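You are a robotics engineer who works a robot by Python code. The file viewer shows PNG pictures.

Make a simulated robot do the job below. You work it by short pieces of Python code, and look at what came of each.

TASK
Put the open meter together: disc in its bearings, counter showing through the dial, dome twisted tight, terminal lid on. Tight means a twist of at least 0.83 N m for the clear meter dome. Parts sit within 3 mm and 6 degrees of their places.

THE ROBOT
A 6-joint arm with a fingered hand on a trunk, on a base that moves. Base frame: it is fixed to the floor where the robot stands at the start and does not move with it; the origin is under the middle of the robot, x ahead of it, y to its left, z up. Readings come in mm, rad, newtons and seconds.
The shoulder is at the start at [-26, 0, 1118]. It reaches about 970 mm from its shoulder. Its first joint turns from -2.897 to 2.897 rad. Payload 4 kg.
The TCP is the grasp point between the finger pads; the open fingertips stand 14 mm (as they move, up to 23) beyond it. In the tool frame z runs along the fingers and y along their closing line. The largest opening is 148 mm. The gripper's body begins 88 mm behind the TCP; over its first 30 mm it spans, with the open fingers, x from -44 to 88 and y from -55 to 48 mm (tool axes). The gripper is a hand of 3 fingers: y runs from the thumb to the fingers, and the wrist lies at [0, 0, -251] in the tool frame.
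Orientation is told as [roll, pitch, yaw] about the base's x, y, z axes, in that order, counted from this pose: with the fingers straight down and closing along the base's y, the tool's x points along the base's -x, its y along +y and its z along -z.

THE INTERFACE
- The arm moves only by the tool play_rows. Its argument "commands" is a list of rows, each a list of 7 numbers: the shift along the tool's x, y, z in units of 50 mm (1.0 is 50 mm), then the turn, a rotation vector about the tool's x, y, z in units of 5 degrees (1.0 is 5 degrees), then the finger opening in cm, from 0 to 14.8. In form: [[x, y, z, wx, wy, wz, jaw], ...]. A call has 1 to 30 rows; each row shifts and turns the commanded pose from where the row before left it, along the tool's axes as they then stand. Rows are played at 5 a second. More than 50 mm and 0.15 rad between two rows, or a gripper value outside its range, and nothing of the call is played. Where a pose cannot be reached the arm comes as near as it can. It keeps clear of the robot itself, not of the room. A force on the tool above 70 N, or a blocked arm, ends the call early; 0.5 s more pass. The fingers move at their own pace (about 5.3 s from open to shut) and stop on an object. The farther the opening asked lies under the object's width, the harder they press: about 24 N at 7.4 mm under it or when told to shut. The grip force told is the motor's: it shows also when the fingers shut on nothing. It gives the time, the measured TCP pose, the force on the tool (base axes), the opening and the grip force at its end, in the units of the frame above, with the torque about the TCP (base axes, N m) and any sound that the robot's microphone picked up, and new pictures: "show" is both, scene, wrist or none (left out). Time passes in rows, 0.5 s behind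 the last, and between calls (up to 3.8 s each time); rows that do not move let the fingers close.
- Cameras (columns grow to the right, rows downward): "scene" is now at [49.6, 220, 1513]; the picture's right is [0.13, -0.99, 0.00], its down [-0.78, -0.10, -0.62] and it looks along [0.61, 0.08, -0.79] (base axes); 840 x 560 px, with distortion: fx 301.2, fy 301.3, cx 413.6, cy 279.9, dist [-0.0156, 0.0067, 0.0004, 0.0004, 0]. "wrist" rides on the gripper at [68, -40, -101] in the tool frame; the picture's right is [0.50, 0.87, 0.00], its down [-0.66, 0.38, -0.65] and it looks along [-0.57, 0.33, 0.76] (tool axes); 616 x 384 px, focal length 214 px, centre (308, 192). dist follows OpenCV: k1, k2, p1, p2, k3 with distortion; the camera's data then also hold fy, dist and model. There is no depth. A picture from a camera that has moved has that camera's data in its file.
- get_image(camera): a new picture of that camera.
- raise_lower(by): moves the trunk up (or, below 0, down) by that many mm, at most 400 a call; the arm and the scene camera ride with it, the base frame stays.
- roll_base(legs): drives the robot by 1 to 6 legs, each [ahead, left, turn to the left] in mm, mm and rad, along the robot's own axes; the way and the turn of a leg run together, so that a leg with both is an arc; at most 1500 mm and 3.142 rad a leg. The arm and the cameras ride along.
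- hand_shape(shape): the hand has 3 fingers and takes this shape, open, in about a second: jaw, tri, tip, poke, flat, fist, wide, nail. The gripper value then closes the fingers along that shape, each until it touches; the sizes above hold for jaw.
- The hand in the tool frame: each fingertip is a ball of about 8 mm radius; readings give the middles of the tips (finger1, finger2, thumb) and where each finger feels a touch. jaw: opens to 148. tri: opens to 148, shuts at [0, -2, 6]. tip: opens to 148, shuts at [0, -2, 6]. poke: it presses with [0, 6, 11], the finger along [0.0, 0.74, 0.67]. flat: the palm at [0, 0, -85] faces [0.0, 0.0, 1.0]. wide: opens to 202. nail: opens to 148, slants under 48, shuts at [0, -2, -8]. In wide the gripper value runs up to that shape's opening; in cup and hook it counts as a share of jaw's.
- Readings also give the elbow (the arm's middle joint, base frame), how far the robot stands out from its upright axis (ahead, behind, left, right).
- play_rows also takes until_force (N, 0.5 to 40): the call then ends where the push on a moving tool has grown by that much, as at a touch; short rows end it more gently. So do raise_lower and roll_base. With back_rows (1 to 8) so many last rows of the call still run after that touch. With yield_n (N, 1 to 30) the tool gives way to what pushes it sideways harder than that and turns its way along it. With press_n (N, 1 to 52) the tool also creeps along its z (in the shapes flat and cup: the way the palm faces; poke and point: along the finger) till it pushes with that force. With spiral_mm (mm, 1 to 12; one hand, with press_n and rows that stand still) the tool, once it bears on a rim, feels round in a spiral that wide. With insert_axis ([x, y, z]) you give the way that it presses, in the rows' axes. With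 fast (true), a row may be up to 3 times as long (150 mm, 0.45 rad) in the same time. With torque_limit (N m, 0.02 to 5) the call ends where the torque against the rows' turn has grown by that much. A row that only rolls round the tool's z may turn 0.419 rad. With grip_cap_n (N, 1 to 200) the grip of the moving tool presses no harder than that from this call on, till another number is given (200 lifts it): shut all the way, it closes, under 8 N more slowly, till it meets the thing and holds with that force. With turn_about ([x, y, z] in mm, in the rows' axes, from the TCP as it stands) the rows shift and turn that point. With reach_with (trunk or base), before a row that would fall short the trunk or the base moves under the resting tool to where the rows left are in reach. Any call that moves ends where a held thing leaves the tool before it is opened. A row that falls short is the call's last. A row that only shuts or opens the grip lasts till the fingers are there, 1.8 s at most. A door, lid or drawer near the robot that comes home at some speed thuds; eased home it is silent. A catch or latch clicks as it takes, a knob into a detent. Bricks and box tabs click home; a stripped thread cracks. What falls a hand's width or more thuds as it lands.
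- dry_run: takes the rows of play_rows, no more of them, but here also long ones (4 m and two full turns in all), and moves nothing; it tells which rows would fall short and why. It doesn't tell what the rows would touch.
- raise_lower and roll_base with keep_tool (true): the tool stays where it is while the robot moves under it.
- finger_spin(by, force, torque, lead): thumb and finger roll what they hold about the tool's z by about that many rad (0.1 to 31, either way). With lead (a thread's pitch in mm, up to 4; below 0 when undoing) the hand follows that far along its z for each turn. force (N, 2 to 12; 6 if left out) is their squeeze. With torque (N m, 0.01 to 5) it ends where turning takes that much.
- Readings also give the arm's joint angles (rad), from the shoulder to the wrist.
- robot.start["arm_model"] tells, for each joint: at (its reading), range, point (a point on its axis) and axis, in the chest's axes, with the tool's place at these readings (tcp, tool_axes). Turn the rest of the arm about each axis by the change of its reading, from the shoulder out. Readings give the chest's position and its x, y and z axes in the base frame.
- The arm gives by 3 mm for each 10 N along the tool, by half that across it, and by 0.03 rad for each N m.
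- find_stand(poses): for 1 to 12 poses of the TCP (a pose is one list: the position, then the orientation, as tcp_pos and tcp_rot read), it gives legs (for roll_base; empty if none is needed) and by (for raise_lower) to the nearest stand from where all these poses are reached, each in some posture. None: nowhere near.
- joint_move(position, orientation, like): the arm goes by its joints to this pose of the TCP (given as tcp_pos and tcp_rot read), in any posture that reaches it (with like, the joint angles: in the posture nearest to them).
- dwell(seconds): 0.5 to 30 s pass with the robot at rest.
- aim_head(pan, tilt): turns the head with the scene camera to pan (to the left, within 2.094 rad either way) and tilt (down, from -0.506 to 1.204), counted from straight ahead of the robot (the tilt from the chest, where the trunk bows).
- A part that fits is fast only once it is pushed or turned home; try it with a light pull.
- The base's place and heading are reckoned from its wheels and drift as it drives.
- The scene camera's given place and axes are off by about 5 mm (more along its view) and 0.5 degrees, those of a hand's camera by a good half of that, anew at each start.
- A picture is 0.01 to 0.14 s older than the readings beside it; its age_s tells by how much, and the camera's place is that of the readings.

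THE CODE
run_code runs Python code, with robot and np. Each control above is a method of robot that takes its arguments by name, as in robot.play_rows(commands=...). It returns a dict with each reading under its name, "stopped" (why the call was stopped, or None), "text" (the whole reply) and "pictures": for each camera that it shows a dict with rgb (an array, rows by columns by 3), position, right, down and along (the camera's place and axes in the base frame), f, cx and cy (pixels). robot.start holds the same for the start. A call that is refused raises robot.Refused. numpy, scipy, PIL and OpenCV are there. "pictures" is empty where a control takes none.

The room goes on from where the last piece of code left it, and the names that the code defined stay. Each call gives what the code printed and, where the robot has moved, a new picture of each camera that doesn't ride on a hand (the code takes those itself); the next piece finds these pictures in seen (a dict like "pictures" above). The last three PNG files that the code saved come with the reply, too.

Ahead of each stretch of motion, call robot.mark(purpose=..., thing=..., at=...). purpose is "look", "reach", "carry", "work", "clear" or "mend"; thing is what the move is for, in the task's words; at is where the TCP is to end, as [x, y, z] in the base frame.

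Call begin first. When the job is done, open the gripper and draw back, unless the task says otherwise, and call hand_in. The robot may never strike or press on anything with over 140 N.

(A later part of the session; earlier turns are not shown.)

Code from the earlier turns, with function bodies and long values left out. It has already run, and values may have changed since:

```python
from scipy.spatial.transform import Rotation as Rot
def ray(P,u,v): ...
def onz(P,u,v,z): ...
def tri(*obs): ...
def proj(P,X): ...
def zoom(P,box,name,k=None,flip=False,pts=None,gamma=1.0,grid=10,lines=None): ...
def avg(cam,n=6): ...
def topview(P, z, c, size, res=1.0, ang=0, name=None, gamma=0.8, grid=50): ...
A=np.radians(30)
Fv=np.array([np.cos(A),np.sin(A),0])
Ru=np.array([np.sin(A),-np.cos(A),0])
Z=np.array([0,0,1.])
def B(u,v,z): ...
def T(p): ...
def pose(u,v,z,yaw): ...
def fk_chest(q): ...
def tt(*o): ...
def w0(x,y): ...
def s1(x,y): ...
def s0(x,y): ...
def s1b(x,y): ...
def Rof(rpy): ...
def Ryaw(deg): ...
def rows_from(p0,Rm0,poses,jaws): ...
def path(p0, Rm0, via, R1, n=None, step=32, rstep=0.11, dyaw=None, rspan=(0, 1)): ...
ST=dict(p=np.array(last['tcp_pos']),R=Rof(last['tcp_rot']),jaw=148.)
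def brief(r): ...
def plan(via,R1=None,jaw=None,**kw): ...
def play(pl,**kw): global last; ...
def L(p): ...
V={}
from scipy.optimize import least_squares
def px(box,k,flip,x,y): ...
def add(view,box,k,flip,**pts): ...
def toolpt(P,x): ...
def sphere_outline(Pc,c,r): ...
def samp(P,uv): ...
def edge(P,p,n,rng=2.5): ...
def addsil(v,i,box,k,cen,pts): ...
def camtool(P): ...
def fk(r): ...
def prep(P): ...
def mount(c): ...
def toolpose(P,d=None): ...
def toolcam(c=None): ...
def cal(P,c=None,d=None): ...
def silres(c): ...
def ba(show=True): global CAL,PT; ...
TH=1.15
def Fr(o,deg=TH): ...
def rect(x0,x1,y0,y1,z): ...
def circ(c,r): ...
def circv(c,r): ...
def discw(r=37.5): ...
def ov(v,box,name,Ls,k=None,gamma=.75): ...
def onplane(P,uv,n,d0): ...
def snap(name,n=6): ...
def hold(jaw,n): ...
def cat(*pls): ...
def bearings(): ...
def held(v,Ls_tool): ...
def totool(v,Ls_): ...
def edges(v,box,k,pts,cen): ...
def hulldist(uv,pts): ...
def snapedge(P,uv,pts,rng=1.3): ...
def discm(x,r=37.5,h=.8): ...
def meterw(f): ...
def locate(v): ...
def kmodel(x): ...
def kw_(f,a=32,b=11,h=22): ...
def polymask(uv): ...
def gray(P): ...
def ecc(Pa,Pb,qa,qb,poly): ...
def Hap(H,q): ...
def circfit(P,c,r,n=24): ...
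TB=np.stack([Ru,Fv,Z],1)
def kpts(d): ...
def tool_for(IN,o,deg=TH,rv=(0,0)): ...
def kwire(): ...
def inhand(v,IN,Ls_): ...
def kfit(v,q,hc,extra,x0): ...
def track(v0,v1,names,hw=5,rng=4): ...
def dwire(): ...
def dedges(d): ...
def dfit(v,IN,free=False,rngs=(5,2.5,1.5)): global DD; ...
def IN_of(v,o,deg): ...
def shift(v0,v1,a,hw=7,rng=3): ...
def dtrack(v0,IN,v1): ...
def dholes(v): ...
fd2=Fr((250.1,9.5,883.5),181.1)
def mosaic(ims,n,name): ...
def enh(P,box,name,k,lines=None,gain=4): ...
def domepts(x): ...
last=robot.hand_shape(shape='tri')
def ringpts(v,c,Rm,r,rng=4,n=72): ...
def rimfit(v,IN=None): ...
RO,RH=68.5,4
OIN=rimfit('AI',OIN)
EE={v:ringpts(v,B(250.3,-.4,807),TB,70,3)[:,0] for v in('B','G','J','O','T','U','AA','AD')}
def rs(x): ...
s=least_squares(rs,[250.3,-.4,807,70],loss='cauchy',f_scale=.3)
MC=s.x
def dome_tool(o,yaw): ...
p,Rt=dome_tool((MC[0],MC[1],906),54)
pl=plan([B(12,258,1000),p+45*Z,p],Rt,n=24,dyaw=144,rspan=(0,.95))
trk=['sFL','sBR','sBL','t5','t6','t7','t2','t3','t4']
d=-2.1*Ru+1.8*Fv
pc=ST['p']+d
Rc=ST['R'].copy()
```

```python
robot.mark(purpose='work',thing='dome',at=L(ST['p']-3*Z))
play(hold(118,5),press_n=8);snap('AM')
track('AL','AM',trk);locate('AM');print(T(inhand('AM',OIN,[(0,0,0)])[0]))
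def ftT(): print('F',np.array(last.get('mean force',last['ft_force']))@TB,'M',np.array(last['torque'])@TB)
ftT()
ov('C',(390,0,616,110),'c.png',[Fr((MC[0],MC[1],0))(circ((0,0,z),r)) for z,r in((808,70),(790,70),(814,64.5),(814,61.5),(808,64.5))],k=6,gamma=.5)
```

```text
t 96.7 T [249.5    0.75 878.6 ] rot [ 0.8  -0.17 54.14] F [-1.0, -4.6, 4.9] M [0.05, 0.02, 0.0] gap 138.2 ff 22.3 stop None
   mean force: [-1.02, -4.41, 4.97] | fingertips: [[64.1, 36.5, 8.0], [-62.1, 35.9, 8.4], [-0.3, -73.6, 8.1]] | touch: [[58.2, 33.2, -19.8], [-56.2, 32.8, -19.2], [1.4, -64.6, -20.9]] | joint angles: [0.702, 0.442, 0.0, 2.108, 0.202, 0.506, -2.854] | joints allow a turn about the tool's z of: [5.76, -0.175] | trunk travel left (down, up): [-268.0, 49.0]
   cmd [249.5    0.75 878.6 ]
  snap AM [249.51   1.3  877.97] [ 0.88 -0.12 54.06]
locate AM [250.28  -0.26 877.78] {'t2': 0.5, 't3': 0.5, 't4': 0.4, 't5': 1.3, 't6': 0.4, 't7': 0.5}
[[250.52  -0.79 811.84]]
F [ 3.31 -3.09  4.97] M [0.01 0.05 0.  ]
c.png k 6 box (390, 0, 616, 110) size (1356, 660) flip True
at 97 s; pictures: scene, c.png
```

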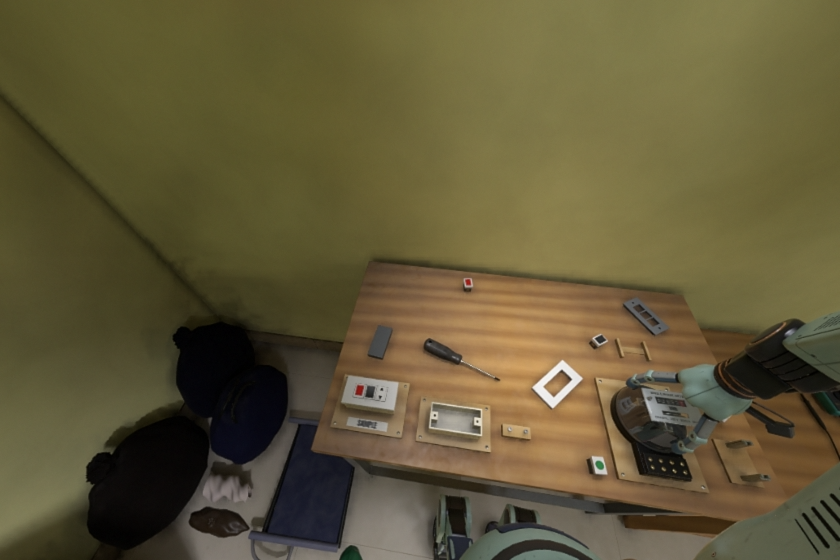

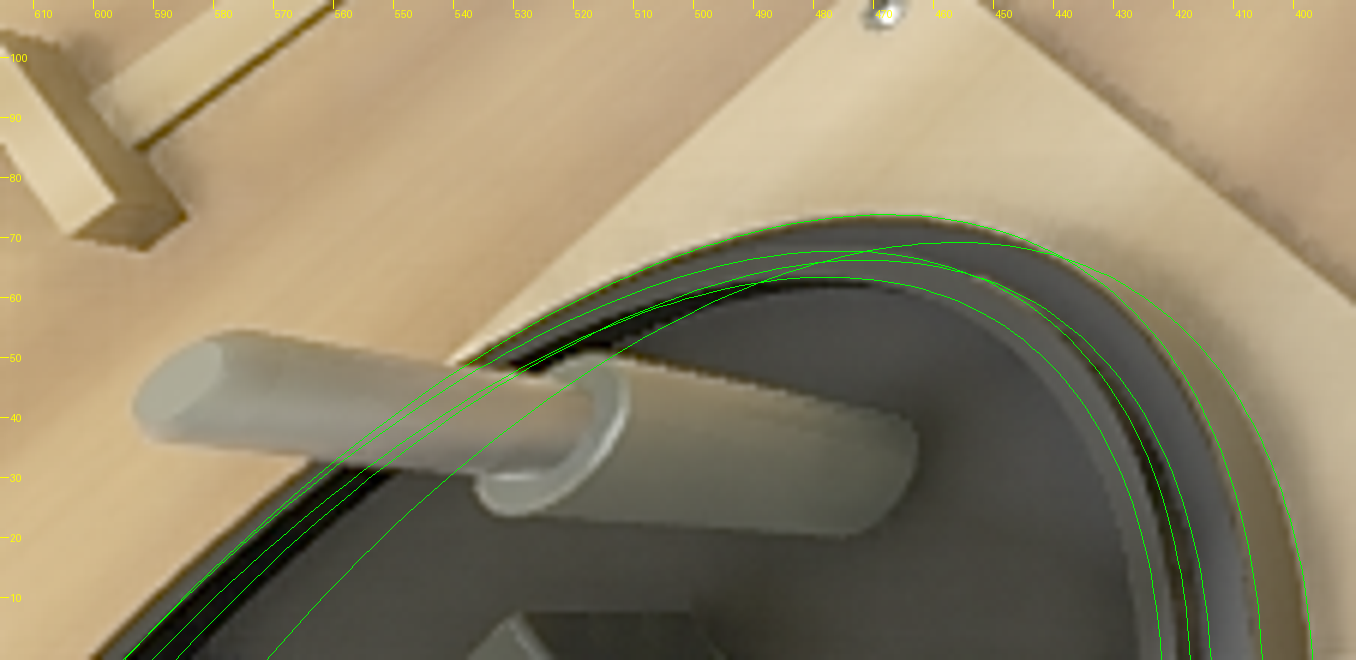

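```python
def twist(angs,jaw,shift=np.zeros(3)):
    p0,Rm0=ST['p'],ST['R'];c=p0+Rm0@OIN[0];ps=[]
    for i,a in enumerate(np.cumsum(angs)):
        Rz=Rot.from_rotvec([0,0,-a]).as_matrix();ps.append((c+Rz@(p0-c)+shift*min(1,(i+1)/2),Rz@Rm0))
    js=[jaw]*len(ps);return rows_from(p0,Rm0,ps,js),ps,js
ST['R']=Rc
play(twist([.04,.08]+[.1]*14,118,.45*Ru-.45*Fv),press_n=6,torque_limit=.4);snap('AN');ftT()
zoom(V['AN'],(100,0,520,300),'a.png',flip=True,gamma=.8)
```

```text
t 100.2 T [249.85  -1.65 876.3 ] rot [  0.97   0.06 -19.65] F [-1.5, 0.3, 0.9] M [-0.01, 0.01, -0.26] gap 138.4 ff 22.4 stop stopped in row 15: the torque grew by the amount asked; the commanded pose is now the measured one
   fingertips: [[62.7, 36.4, 8.5], [-63.6, 35.6, 8.2], [-0.3, -73.6, 8.1]] | touch: [[56.5, 34.0, -20.2], [-57.3, 33.1, -20.1], [0.4, -65.5, -21.0]] | joint angles: [0.712, 0.438, 0.0, 2.126, 0.237, 0.48, -1.607] | joints allow a turn about the tool's z of: [4.538, -1.396] | trunk travel left (down, up): [-268.0, 49.0] | stopped in row 15: the torque grew by the amount asked; the commanded pose is now the measured one
   cmd [249.85  -1.65 876.3 ]
  snap AN [250.38  -0.95 876.16] [  1.04   0.02 -19.7 ]
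F [-1.01 -1.15  0.9 ] M [-0.01 -0.   -0.26]
a.png k 3 box (100, 0, 520, 300) size (1260, 900) flip True
at 100 s; pictures: scene, a.png
```

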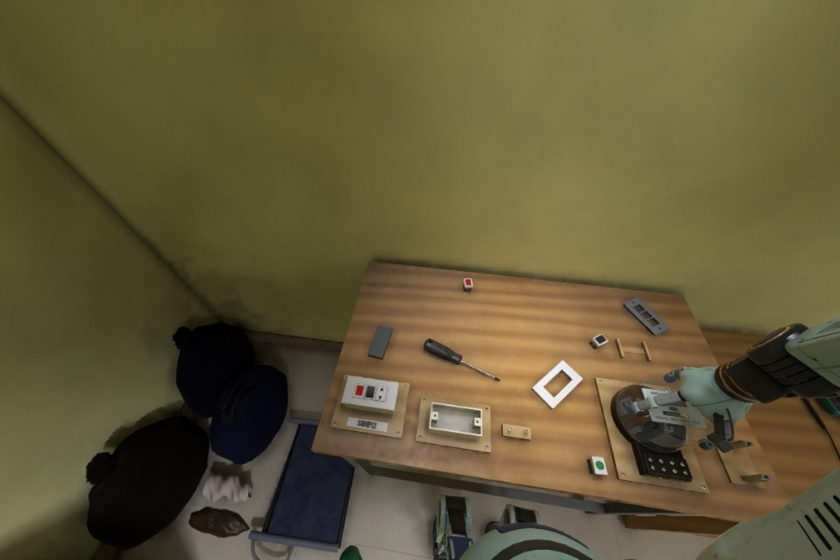

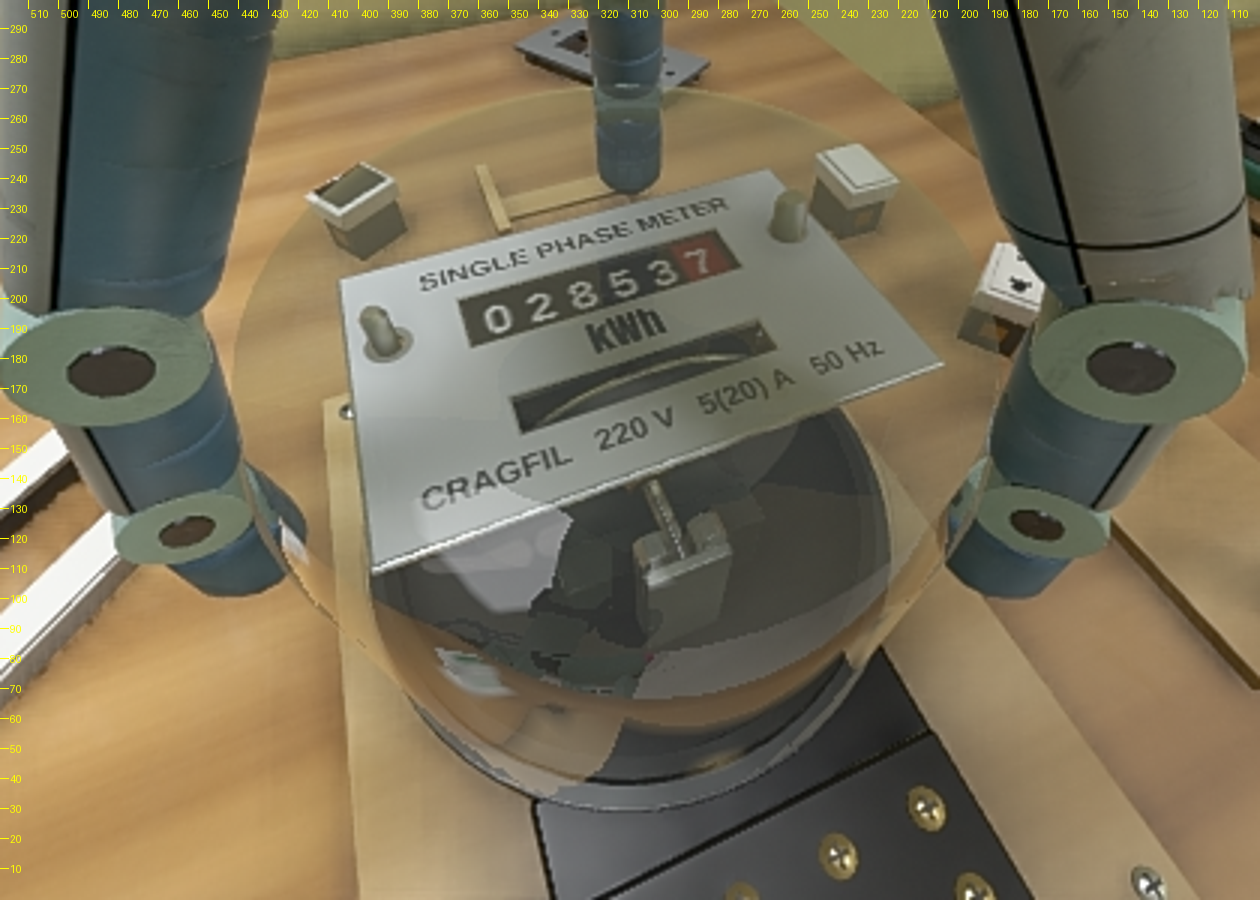

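```python
ST['p']=V['AN']['p0'];ST['R']=V['AN']['R0']
play(cat(twist([.025]*4,118),([[0,0,0,0,0,0,11.8]]*2,[(None,None)]*2,[118]*2)),press_n=5,torque_limit=1.3,grip_cap_n=30);snap('AO');ftT()
zoom(V['AO'],(100,0,520,300),'a.png',flip=True,gamma=.8)
```

```text
t 102.5 T [251.61  -0.   877.4 ] rot [  1.09  -0.11 -23.72] F [-0.5, 0.3, 2.2] M [0.0, 0.04, 0.64] gap 137.6 ff 24.2 stop None
   mean force: [-0.56, -0.79, 3.53] | fingertips: [[64.7, 35.2, 7.5], [-61.5, 36.2, 8.3], [0.1, -72.1, 7.9]] | touch: [[57.1, 32.6, -20.3], [-56.5, 33.2, -19.7], [0.4, -64.5, -22.3]] | joint angles: [0.712, 0.438, 0.0, 2.128, 0.241, 0.475, -1.541] | joints allow a turn about the tool's z of: [4.538, -1.396] | trunk travel left (down, up): [-268.0, 49.0]
   cmd [251.61  -0.   877.4 ]
  snap AO [251.02  -0.   876.87] [  1.07  -0.15 -23.67]
F [ 0.4  -0.88  3.53] M [-0.03  0.02  0.64]
a.png k 3 box (100, 0, 520, 300) size (1260, 900) flip True
at 102 s; pictures: scene, a.png
```

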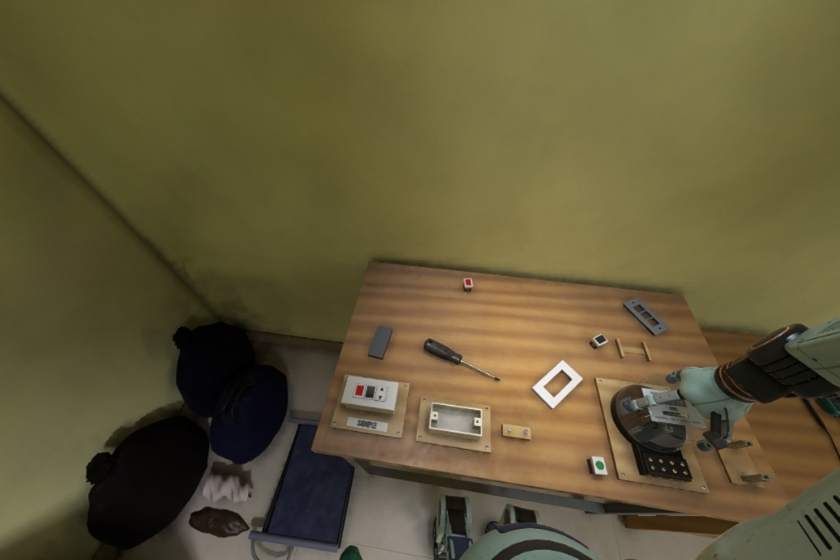

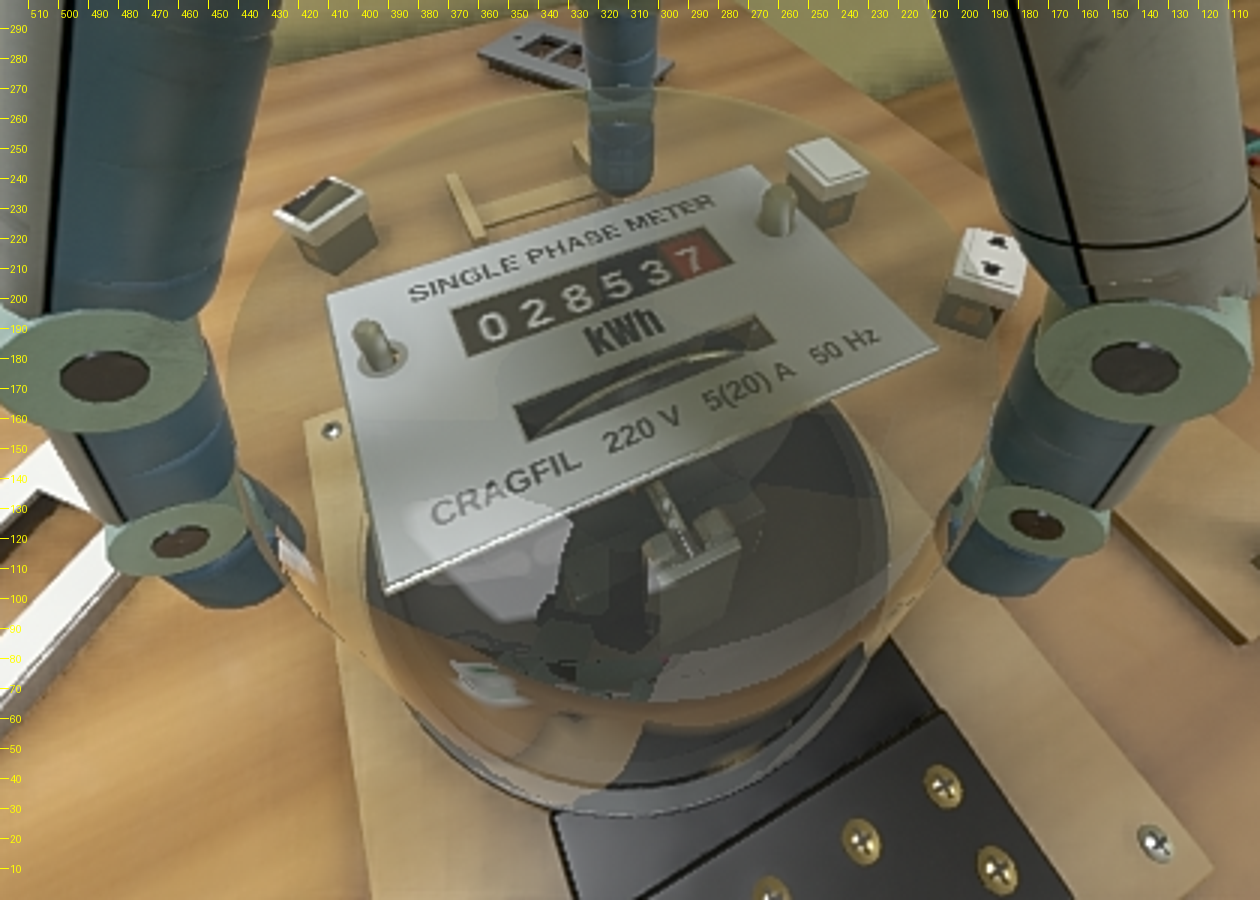

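```python
still=lambda j,n:([[0,0,0,0,0,0,j/10]]*n,[(None,None)]*n,[j]*n)
ST['p']=V['AO']['p0'];ST['R']=V['AO']['R0']
play(cat(twist([.02]*4,118),still(118,2)),press_n=5,torque_limit=.55);snap('AP');ftT()
zoom(V['AP'],(100,0,520,300),'a.png',flip=True,gamma=.8)
```

```text
t 104.0 T [251.47  -0.04 877.3 ] rot [  1.15  -0.11 -27.9 ] F [-0.7, -1.2, 2.4] M [0.03, 0.02, 0.81] gap 137.8 ff 24.4 stop None
   mean force: [-1.01, -0.86, 2.49] | fingertips: [[63.3, 36.0, 7.8], [-61.5, 36.2, 8.3], [0.1, -72.1, 7.9]] | touch: [[57.9, 33.0, -19.6], [-56.2, 33.0, -20.0], [1.0, -65.2, -22.0]] | joint angles: [0.712, 0.438, 0.0, 2.128, 0.241, 0.473, -1.468] | joints allow a turn about the tool's z of: [4.363, -1.571] | trunk travel left (down, up): [-268.0, 49.0]
   cmd [251.47  -0.04 877.3 ]
  snap AP [251.05   0.14 876.64] [  1.15  -0.11 -27.97]
F [ 0.24 -1.3   2.49] M [-0.    0.04  0.81]
a.png k 3 box (100, 0, 520, 300) size (1260, 900) flip True
at 104 s; pictures: scene, a.png
```

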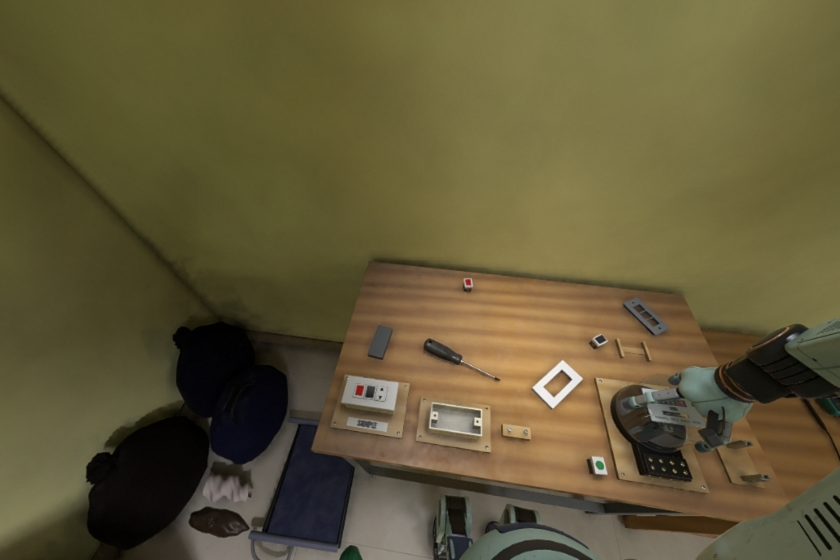

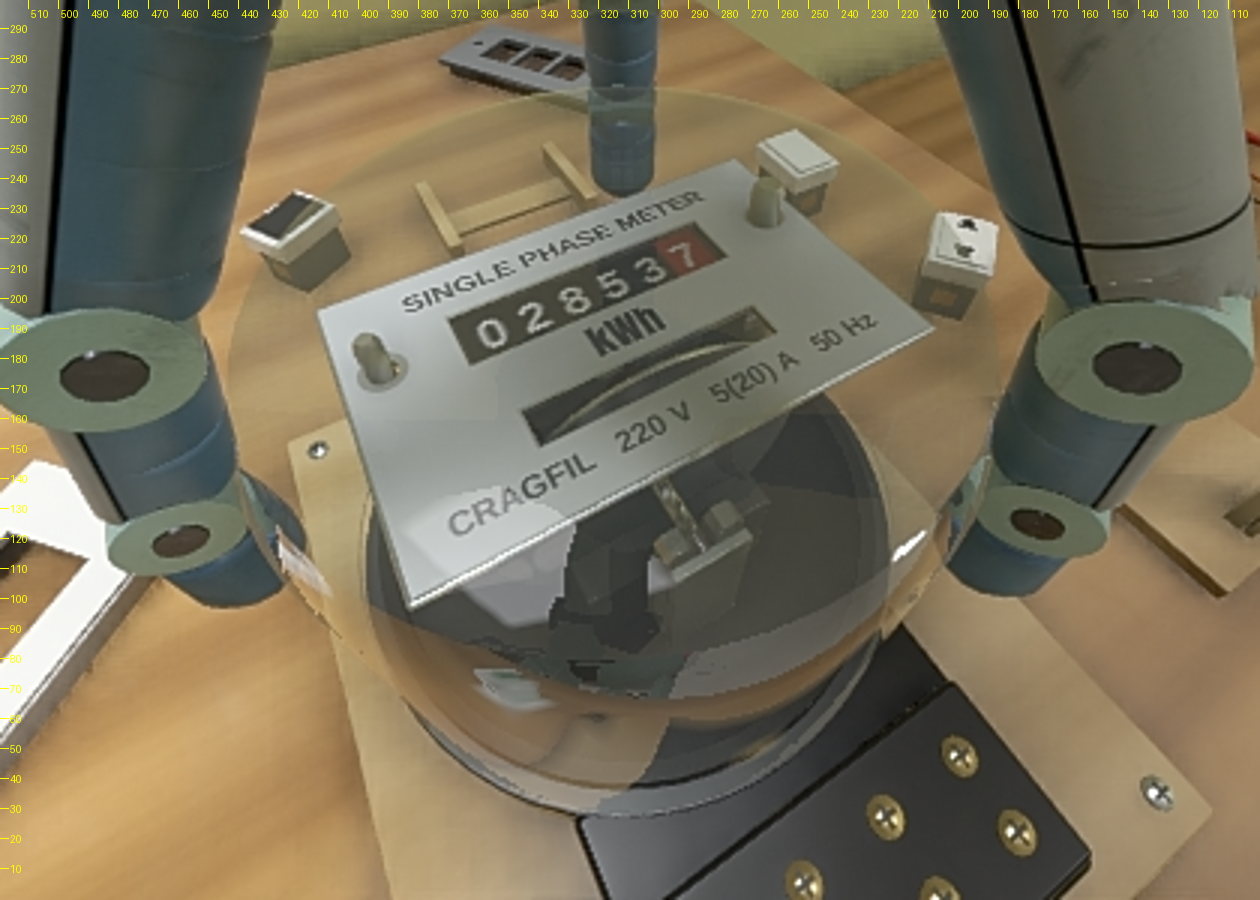

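```python
ST['p']=V['AP']['p0'];ST['R']=V['AP']['R0']
play(cat(twist([.02]*6,118),still(118,2)),press_n=5,torque_limit=.4);snap('AQ');ftT()
zoom(V['AQ'],(100,0,520,300),'a.png',flip=True,gamma=.8)
V['s']=avg('scene');ov('s',(600,355,760,475),'c.png',[],k=8,gamma=.6)
```

```text
t 106.0 T [251.3    0.06 877.2 ] rot [  1.2   -0.06 -35.01] F [-2.8, -3.1, 3.2] M [0.01, 0.0, 0.93] gap 137.8 ff 23.4 stop None
   mean force: [-2.67, -2.65, 3.03] | fingertips: [[63.3, 36.0, 7.8], [-61.9, 34.9, 7.9], [-0.1, -73.0, 7.5]] | touch: [[57.7, 32.9, -20.6], [-55.6, 32.9, -19.3], [1.4, -65.9, -21.4]] | joint angles: [0.71, 0.438, 0.0, 2.129, 0.243, 0.469, -1.346] | joints allow a turn about the tool's z of: [4.363, -1.571] | trunk travel left (down, up): [-268.0, 49.0]
   cmd [251.3    0.06 877.2 ]
  snap AQ [250.84   0.34 876.42] [  1.23  -0.07 -35.  ]
F [ 0.96 -3.64  3.03] M [0.   0.01 0.93]
a.png k 3 box (100, 0, 520, 300) size (1260, 900) flip True
noise 1.080490364032873
c.png k 8 box (600, 355, 760, 475) size (1280, 960) flip False
at 106 s; pictures: scene, a.png, c.png
```

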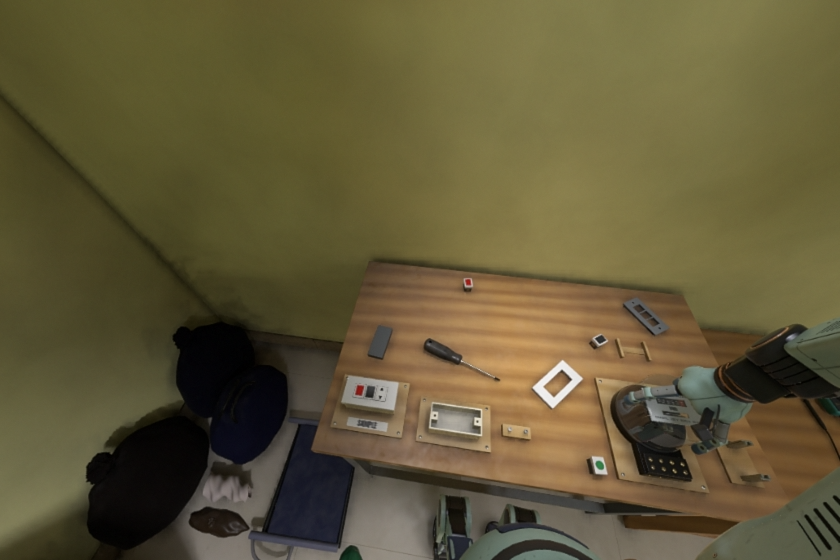

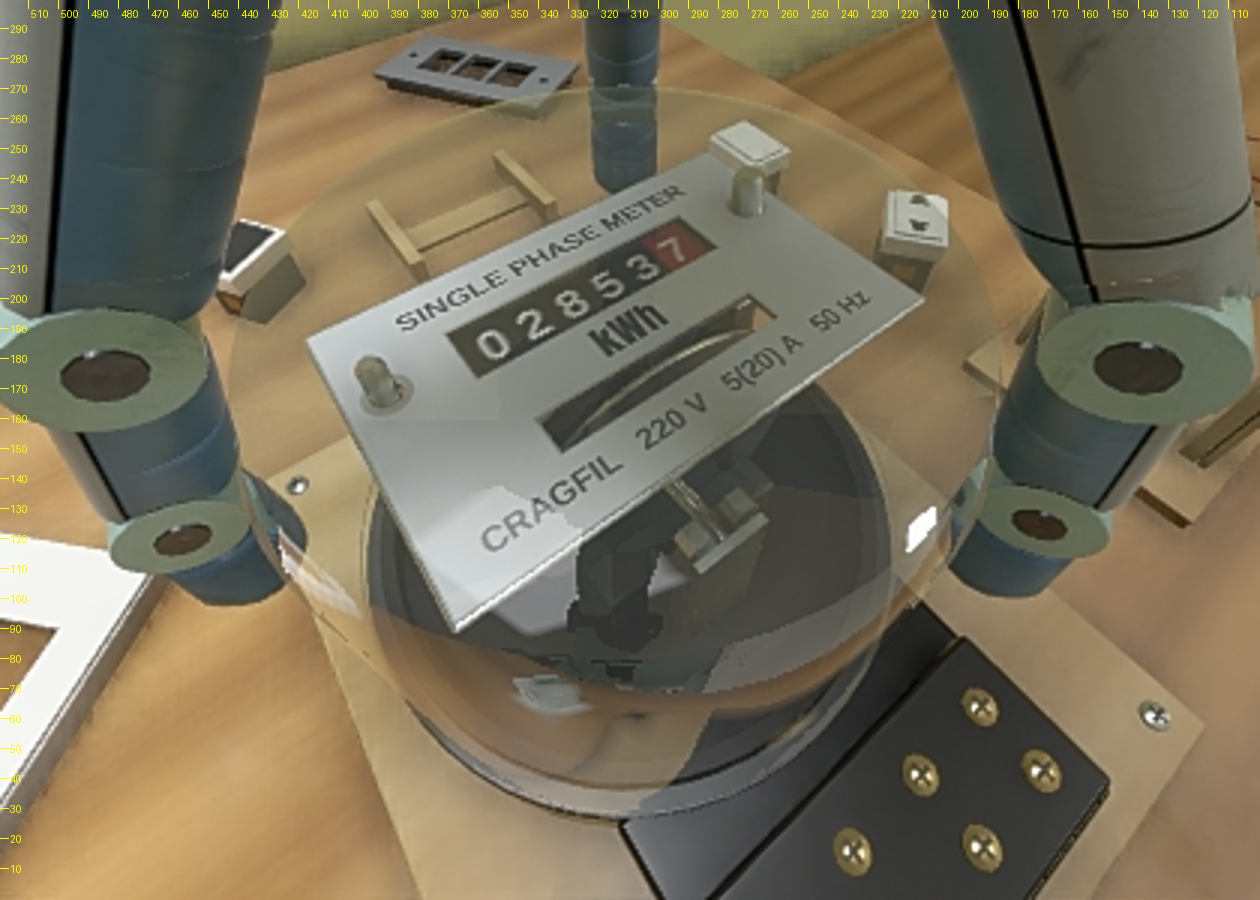

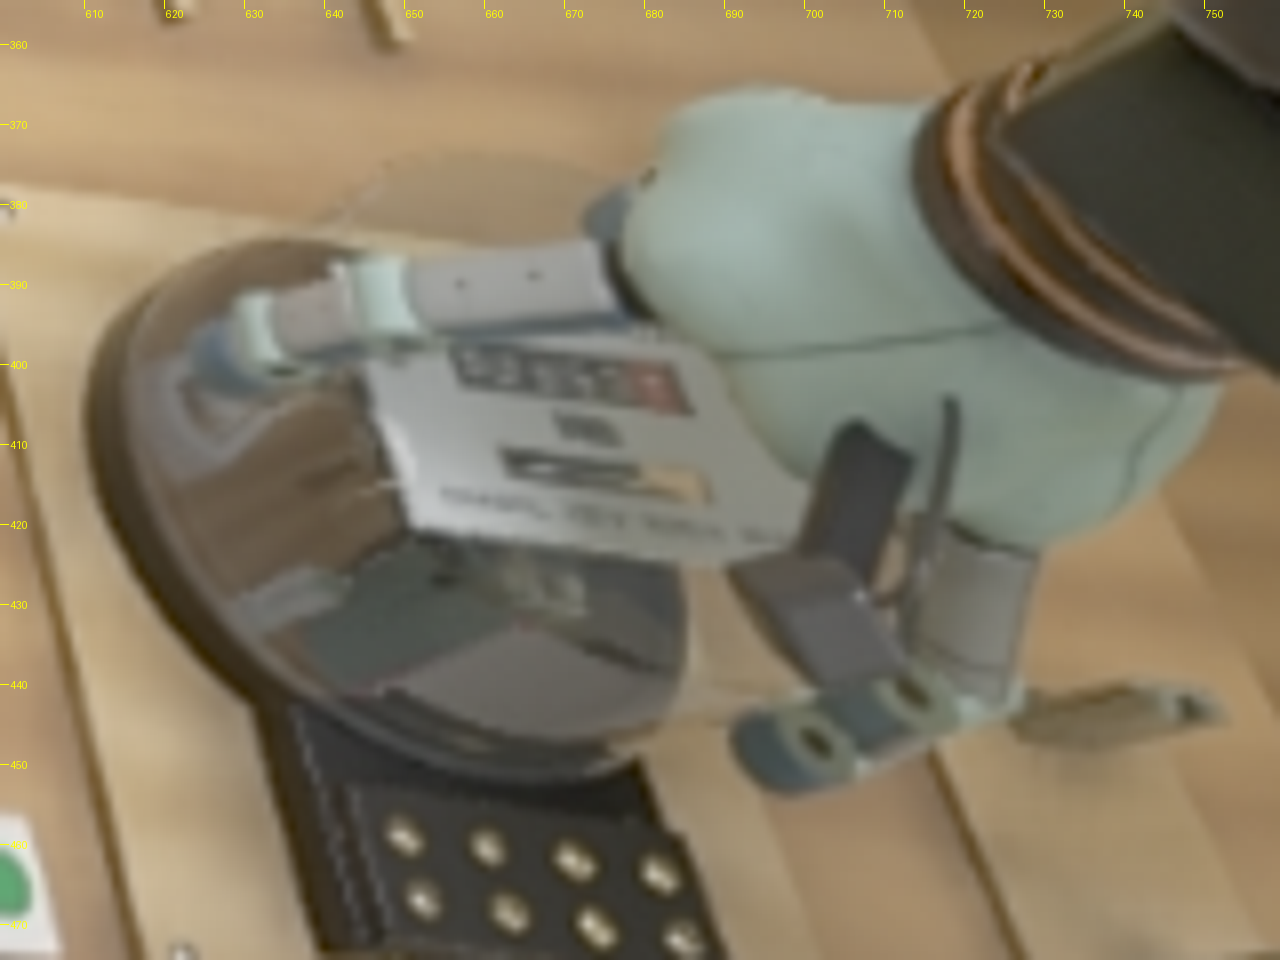

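```python
ST['p']=V['AQ']['p0'];ST['R']=V['AQ']['R0']
play(cat(twist([.02]*6,108,.15*Ru-.5*Fv),still(108,2)),press_n=4,torque_limit=.3,grip_cap_n=36);snap('AR');ftT()
zoom(V['AR'],(100,0,520,300),'a.png',flip=True,gamma=.8)
```

```text
t 107.2 T [251.22  -1.28 876.  ] rot [  1.2    0.   -35.64] F [-1.8, 1.0, 0.4] M [0.0, 0.1, 0.68] gap 137.2 ff 24.2 stop stopped in row 4: the torque grew by the amount asked; the commanded pose is now the measured one
   fingertips: [[62.1, 36.5, 8.0], [-63.3, 34.5, 8.2], [0.0, -72.6, 7.8]] | touch: [[57.4, 33.9, -20.1], [-57.1, 32.9, -20.8], [1.8, -64.9, -21.5]] | joint angles: [0.712, 0.438, 0.0, 2.131, 0.243, 0.469, -1.333] | joints allow a turn about the tool's z of: [4.189, -1.571] | trunk travel left (down, up): [-268.0, 49.0] | stopped in row 4: the torque grew by the amount asked; the commanded pose is now the measured one
   cmd [251.22  -1.28 876.  ]
  snap AR [250.83  -1.33 875.87] [  1.23   0.02 -35.68]
F [-1.77 -1.06  0.4 ] M [-0.09  0.05  0.68]
a.png k 3 box (100, 0, 520, 300) size (1260, 900) flip True
at 107 s; pictures: scene, a.png
```

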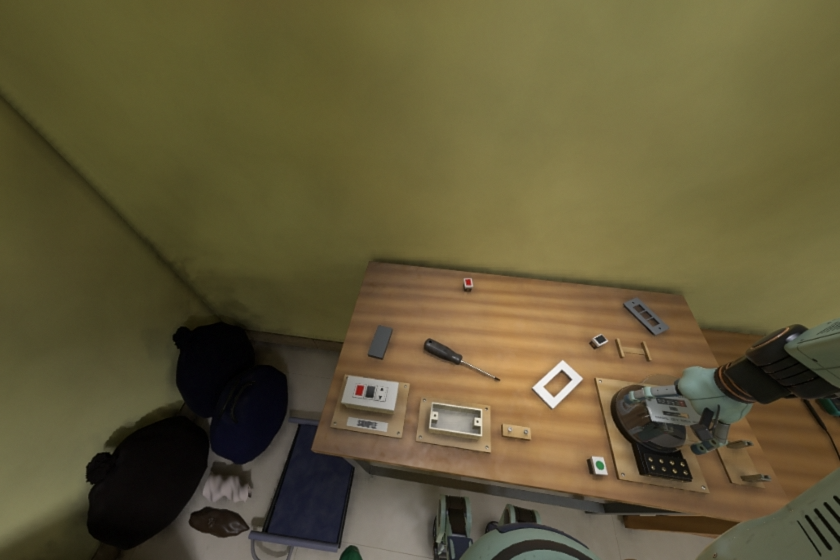

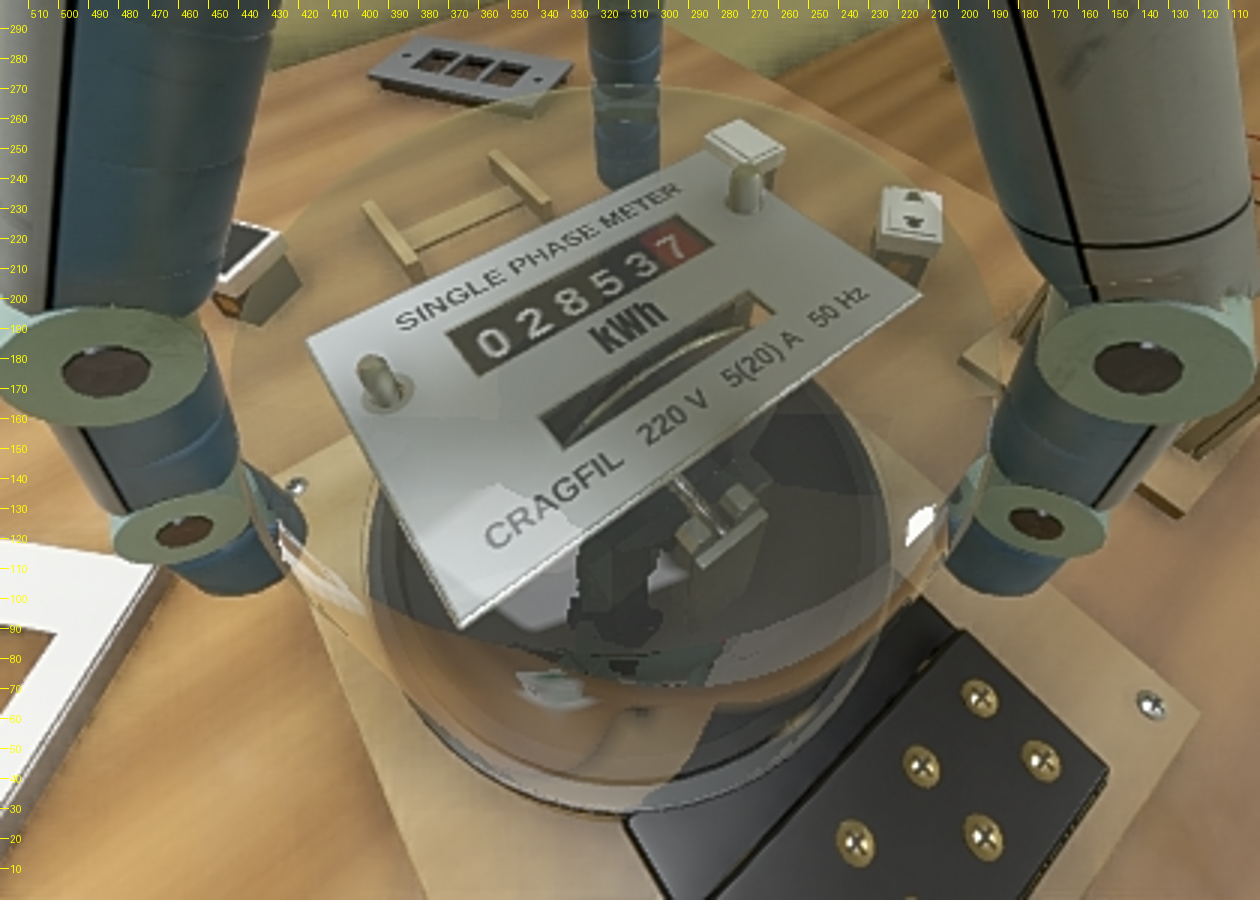

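```python
ST['p']=V['AR']['p0'];ST['R']=V['AR']['R0']
robot.mark(purpose='work',thing='dome',at=L(ST['p']+3*Z))
pl=plan([ST['p']+3*Z],n=2);pl=cat(pl,([[0,0,0,0,0,0,10.8]]*2,[pl[1][-1]]*2,[108]*2))
play(pl);ftT()
topview(cal(V['W1']),791,B(-372,93,0),(120,140),.15,A,'a.png',grid=10)
topview(cal(V['S']),791,B(-372,93,0),(120,140),.15,A,'b.png',grid=10)
mosaic([topview(cal(V[v]),817.5,B(252,-93,0),(110,70),.15,A+np.radians(TH),None,grid=10,gamma=.45) for v in('A','B','AE','AJ')],2,'c.png')
```

```text
t 108.2 T [251.32  -1.11 876.4 ] rot [  1.09   0.   -35.87] F [-2.1, -2.7, -8.9] M [0.01, -0.01, 0.67] gap 137.5 ff 24.4 stop None
   mean force: [-1.85, -2.31, -7.83] | fingertips: [[62.1, 36.5, 8.0], [-62.8, 35.6, 7.4], [0.0, -72.6, 7.8]] | touch: [[57.0, 34.7, -19.1], [-57.4, 32.7, -18.3], [1.2, -65.2, -20.7]] | joint angles: [0.71, 0.435, 0.0, 2.133, 0.241, 0.469, -1.328] | joints allow a turn about the tool's z of: [4.189, -1.571] | trunk travel left (down, up): [-268.0, 49.0]
   cmd [250.83  -1.33 878.87]
F [ 1.08 -2.76 -7.83] M [0.01 0.   0.67]
at 108 s; pictures: scene, a.png, b.png, c.png
```

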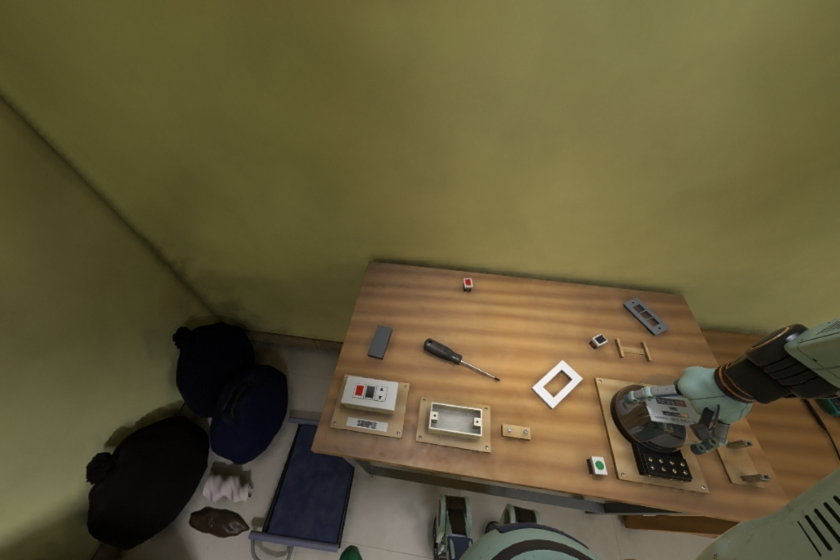

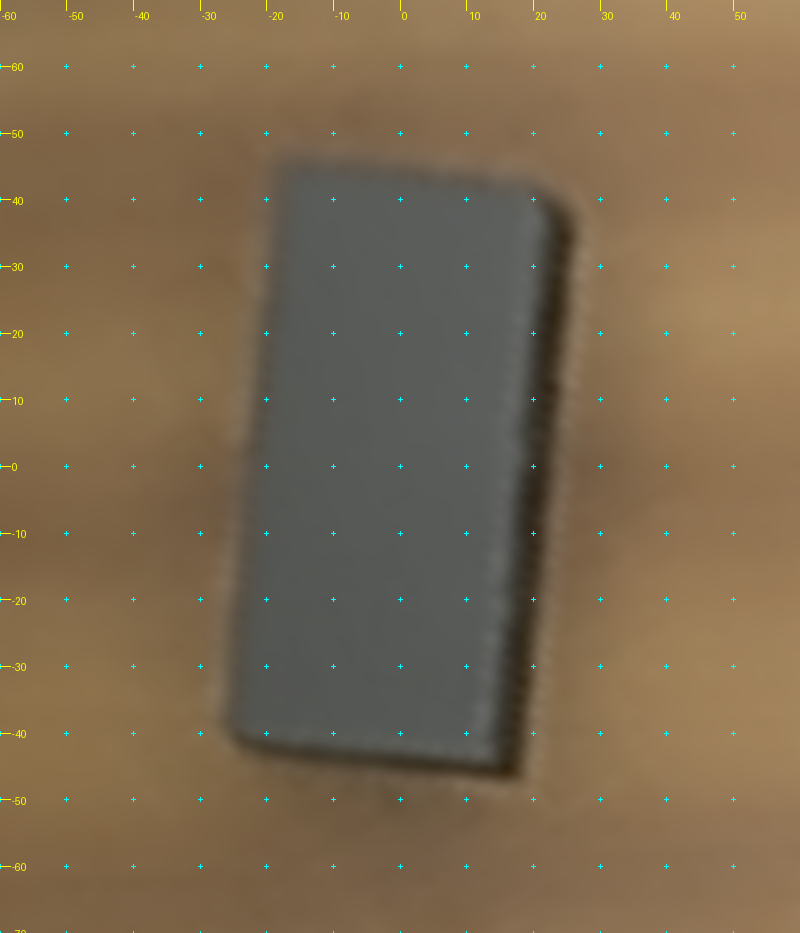

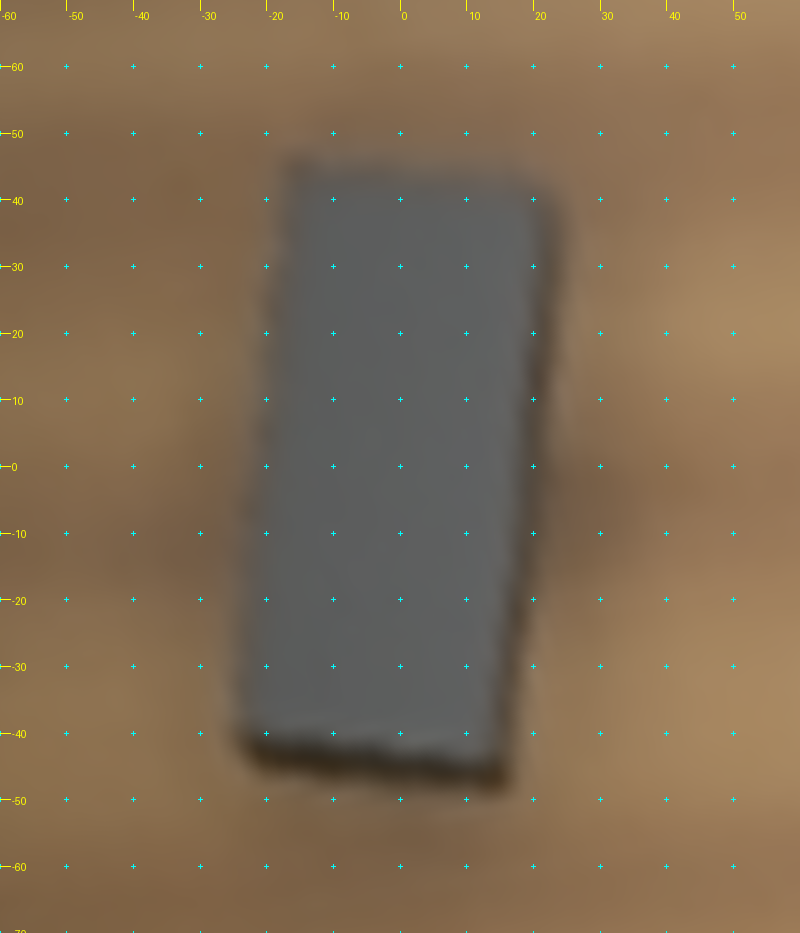

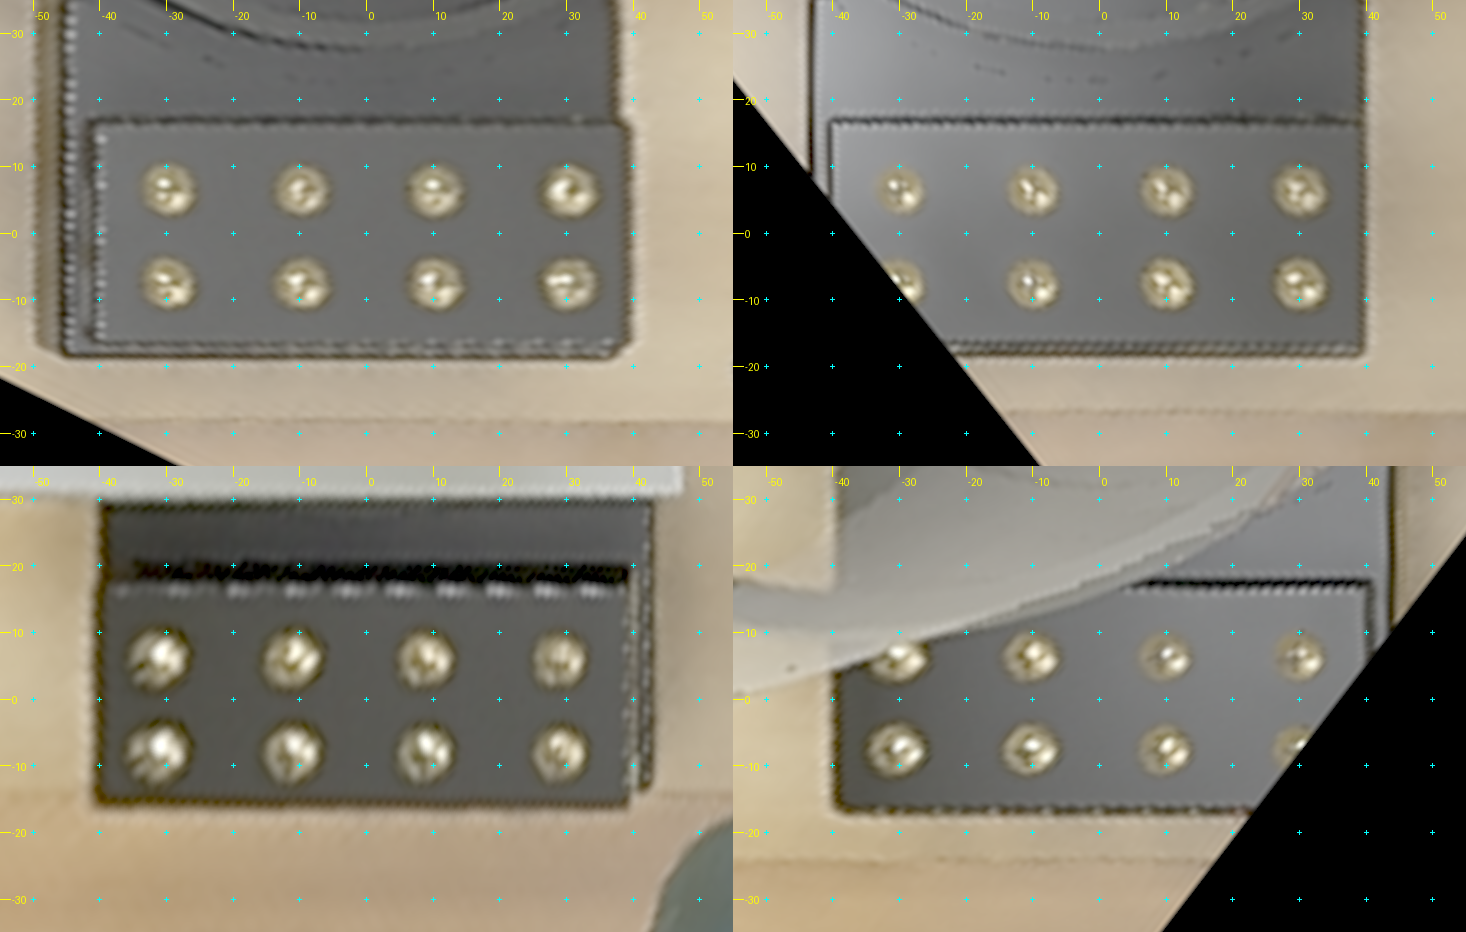

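```python
robot.mark(purpose='clear',thing='dome',at=L(ST['p']+60*Z))
play(hold(148,2))
play(plan([ST['p']+60*Z],n=5));snap('AS')
fl=Fr((-374,94,791),84.7);g=fl((0,-14,55))[0]
robot.mark(purpose='reach',thing='terminal lid',at=L(g))
pl=plan([B(235,0,985),g+110*Z,g],Ryaw(24.7),jaw=[148,148,118,118],n=21);print(np.abs(pl[0]).max(0))
d=robot.dry_run(commands=pl[0]);print(d['text'])
if 'every row is in reach' in d['text']:
    play(pl);snap('AT')
    zoom(V['AT'],(0,0,616,384),'b.png',flip=True,grid=50,gamma=.8)
    zoom(V['AT'],(250,70,400,200),'c.png',k=8,flip=True,gamma=.7)
ov('AS',(160,0,460,240),'a.png',[Fr((MC[0],MC[1],810))(circ((0,0,0),RO))],gamma=.8)
```

```text
t 110.5 T [250.35  -0.78 876.4 ] rot [  0.97  -0.11 -35.41] F [0.7, 1.9, 1.7] M [-0.08, 0.0, 0.02] gap 147.0 ff 0.0 stop None
   mean force: [0.03, 0.61, 0.79] | fingertips: [[65.7, 40.0, 8.3], [-67.8, 38.5, 8.4], [-0.4, -78.6, 8.0]] | touch: [[56.9, 33.8, -18.9], [-57.1, 32.8, -18.4], [1.3, -65.4, -20.7]] | joint angles: [0.71, 0.435, 0.0, 2.131, 0.236, 0.473, -1.332] | joints allow a turn about the tool's z of: [4.189, -1.571] | trunk travel left (down, up): [-268.0, 49.0]
   cmd [250.83  -1.33 878.87]
t 112.0 T [252.55   0.03 937.3 ] rot [  1.32  -0.17 -37.07] F [0.1, 1.1, 0.3] M [-0.01, -0.01, -0.01] gap 146.5 ff 0.1 stop None
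   fingertips: [[70.0, 41.0, 7.1], [-69.5, 39.9, 6.5], [0.2, -80.6, 5.9]] | joint angles: [0.728, 0.297, 0.0, 2.112, 0.194, 0.625, -1.267] | joints allow a turn about the tool's z of: [4.189, -1.745] | trunk travel left (down, up): [-268.0, 49.0]
   cmd [250.83  -1.33 938.87]
  snap AS [251.73  -0.31 938.08] [  1.3   -0.14 -37.06]
[ 0.61  0.76  0.47  0.01  0.01  0.72 14.8 ]
every row is in reach
fingertips at the last pose, as now bent (base frame): [[382.0, 772.0, 838.0], [511.0, 827.0, 837.0], [495.0, 688.0, 839.0]]
t 116.7 T [-359.36  107.37  845.3 ] rot [-0.11 -0.17 23.32] F [0.7, 0.3, -0.4] M [-0.03, 0.0, -0.02] gap 114.9 ff 0.1 stop None
   fingertips: [[57.4, 33.1, 6.1], [-57.3, 33.2, 5.5], [-0.2, -67.0, 6.5]] | joint angles: [-0.665, 0.737, 0.0, 1.604, -0.143, 0.696, -0.67] | joints allow a turn about the tool's z of: [3.665, -2.269] | trunk travel left (down, up): [-268.0, 49.0]
   cmd [-360.06   92.71  846.  ]
  snap AT [-359.71  107.09  844.4 ] [-0.16 -0.21 23.33]
b.png k 2 box (0, 0, 616, 384) size (1232, 768) flip True
c.png k 8 box (250, 70, 400, 200) size (1200, 1040) flip True
a.png k 4 box (160, 0, 460, 240) size (1200, 960) flip True
at 117 s; pictures: scene, b.png, c.png, a.png
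```

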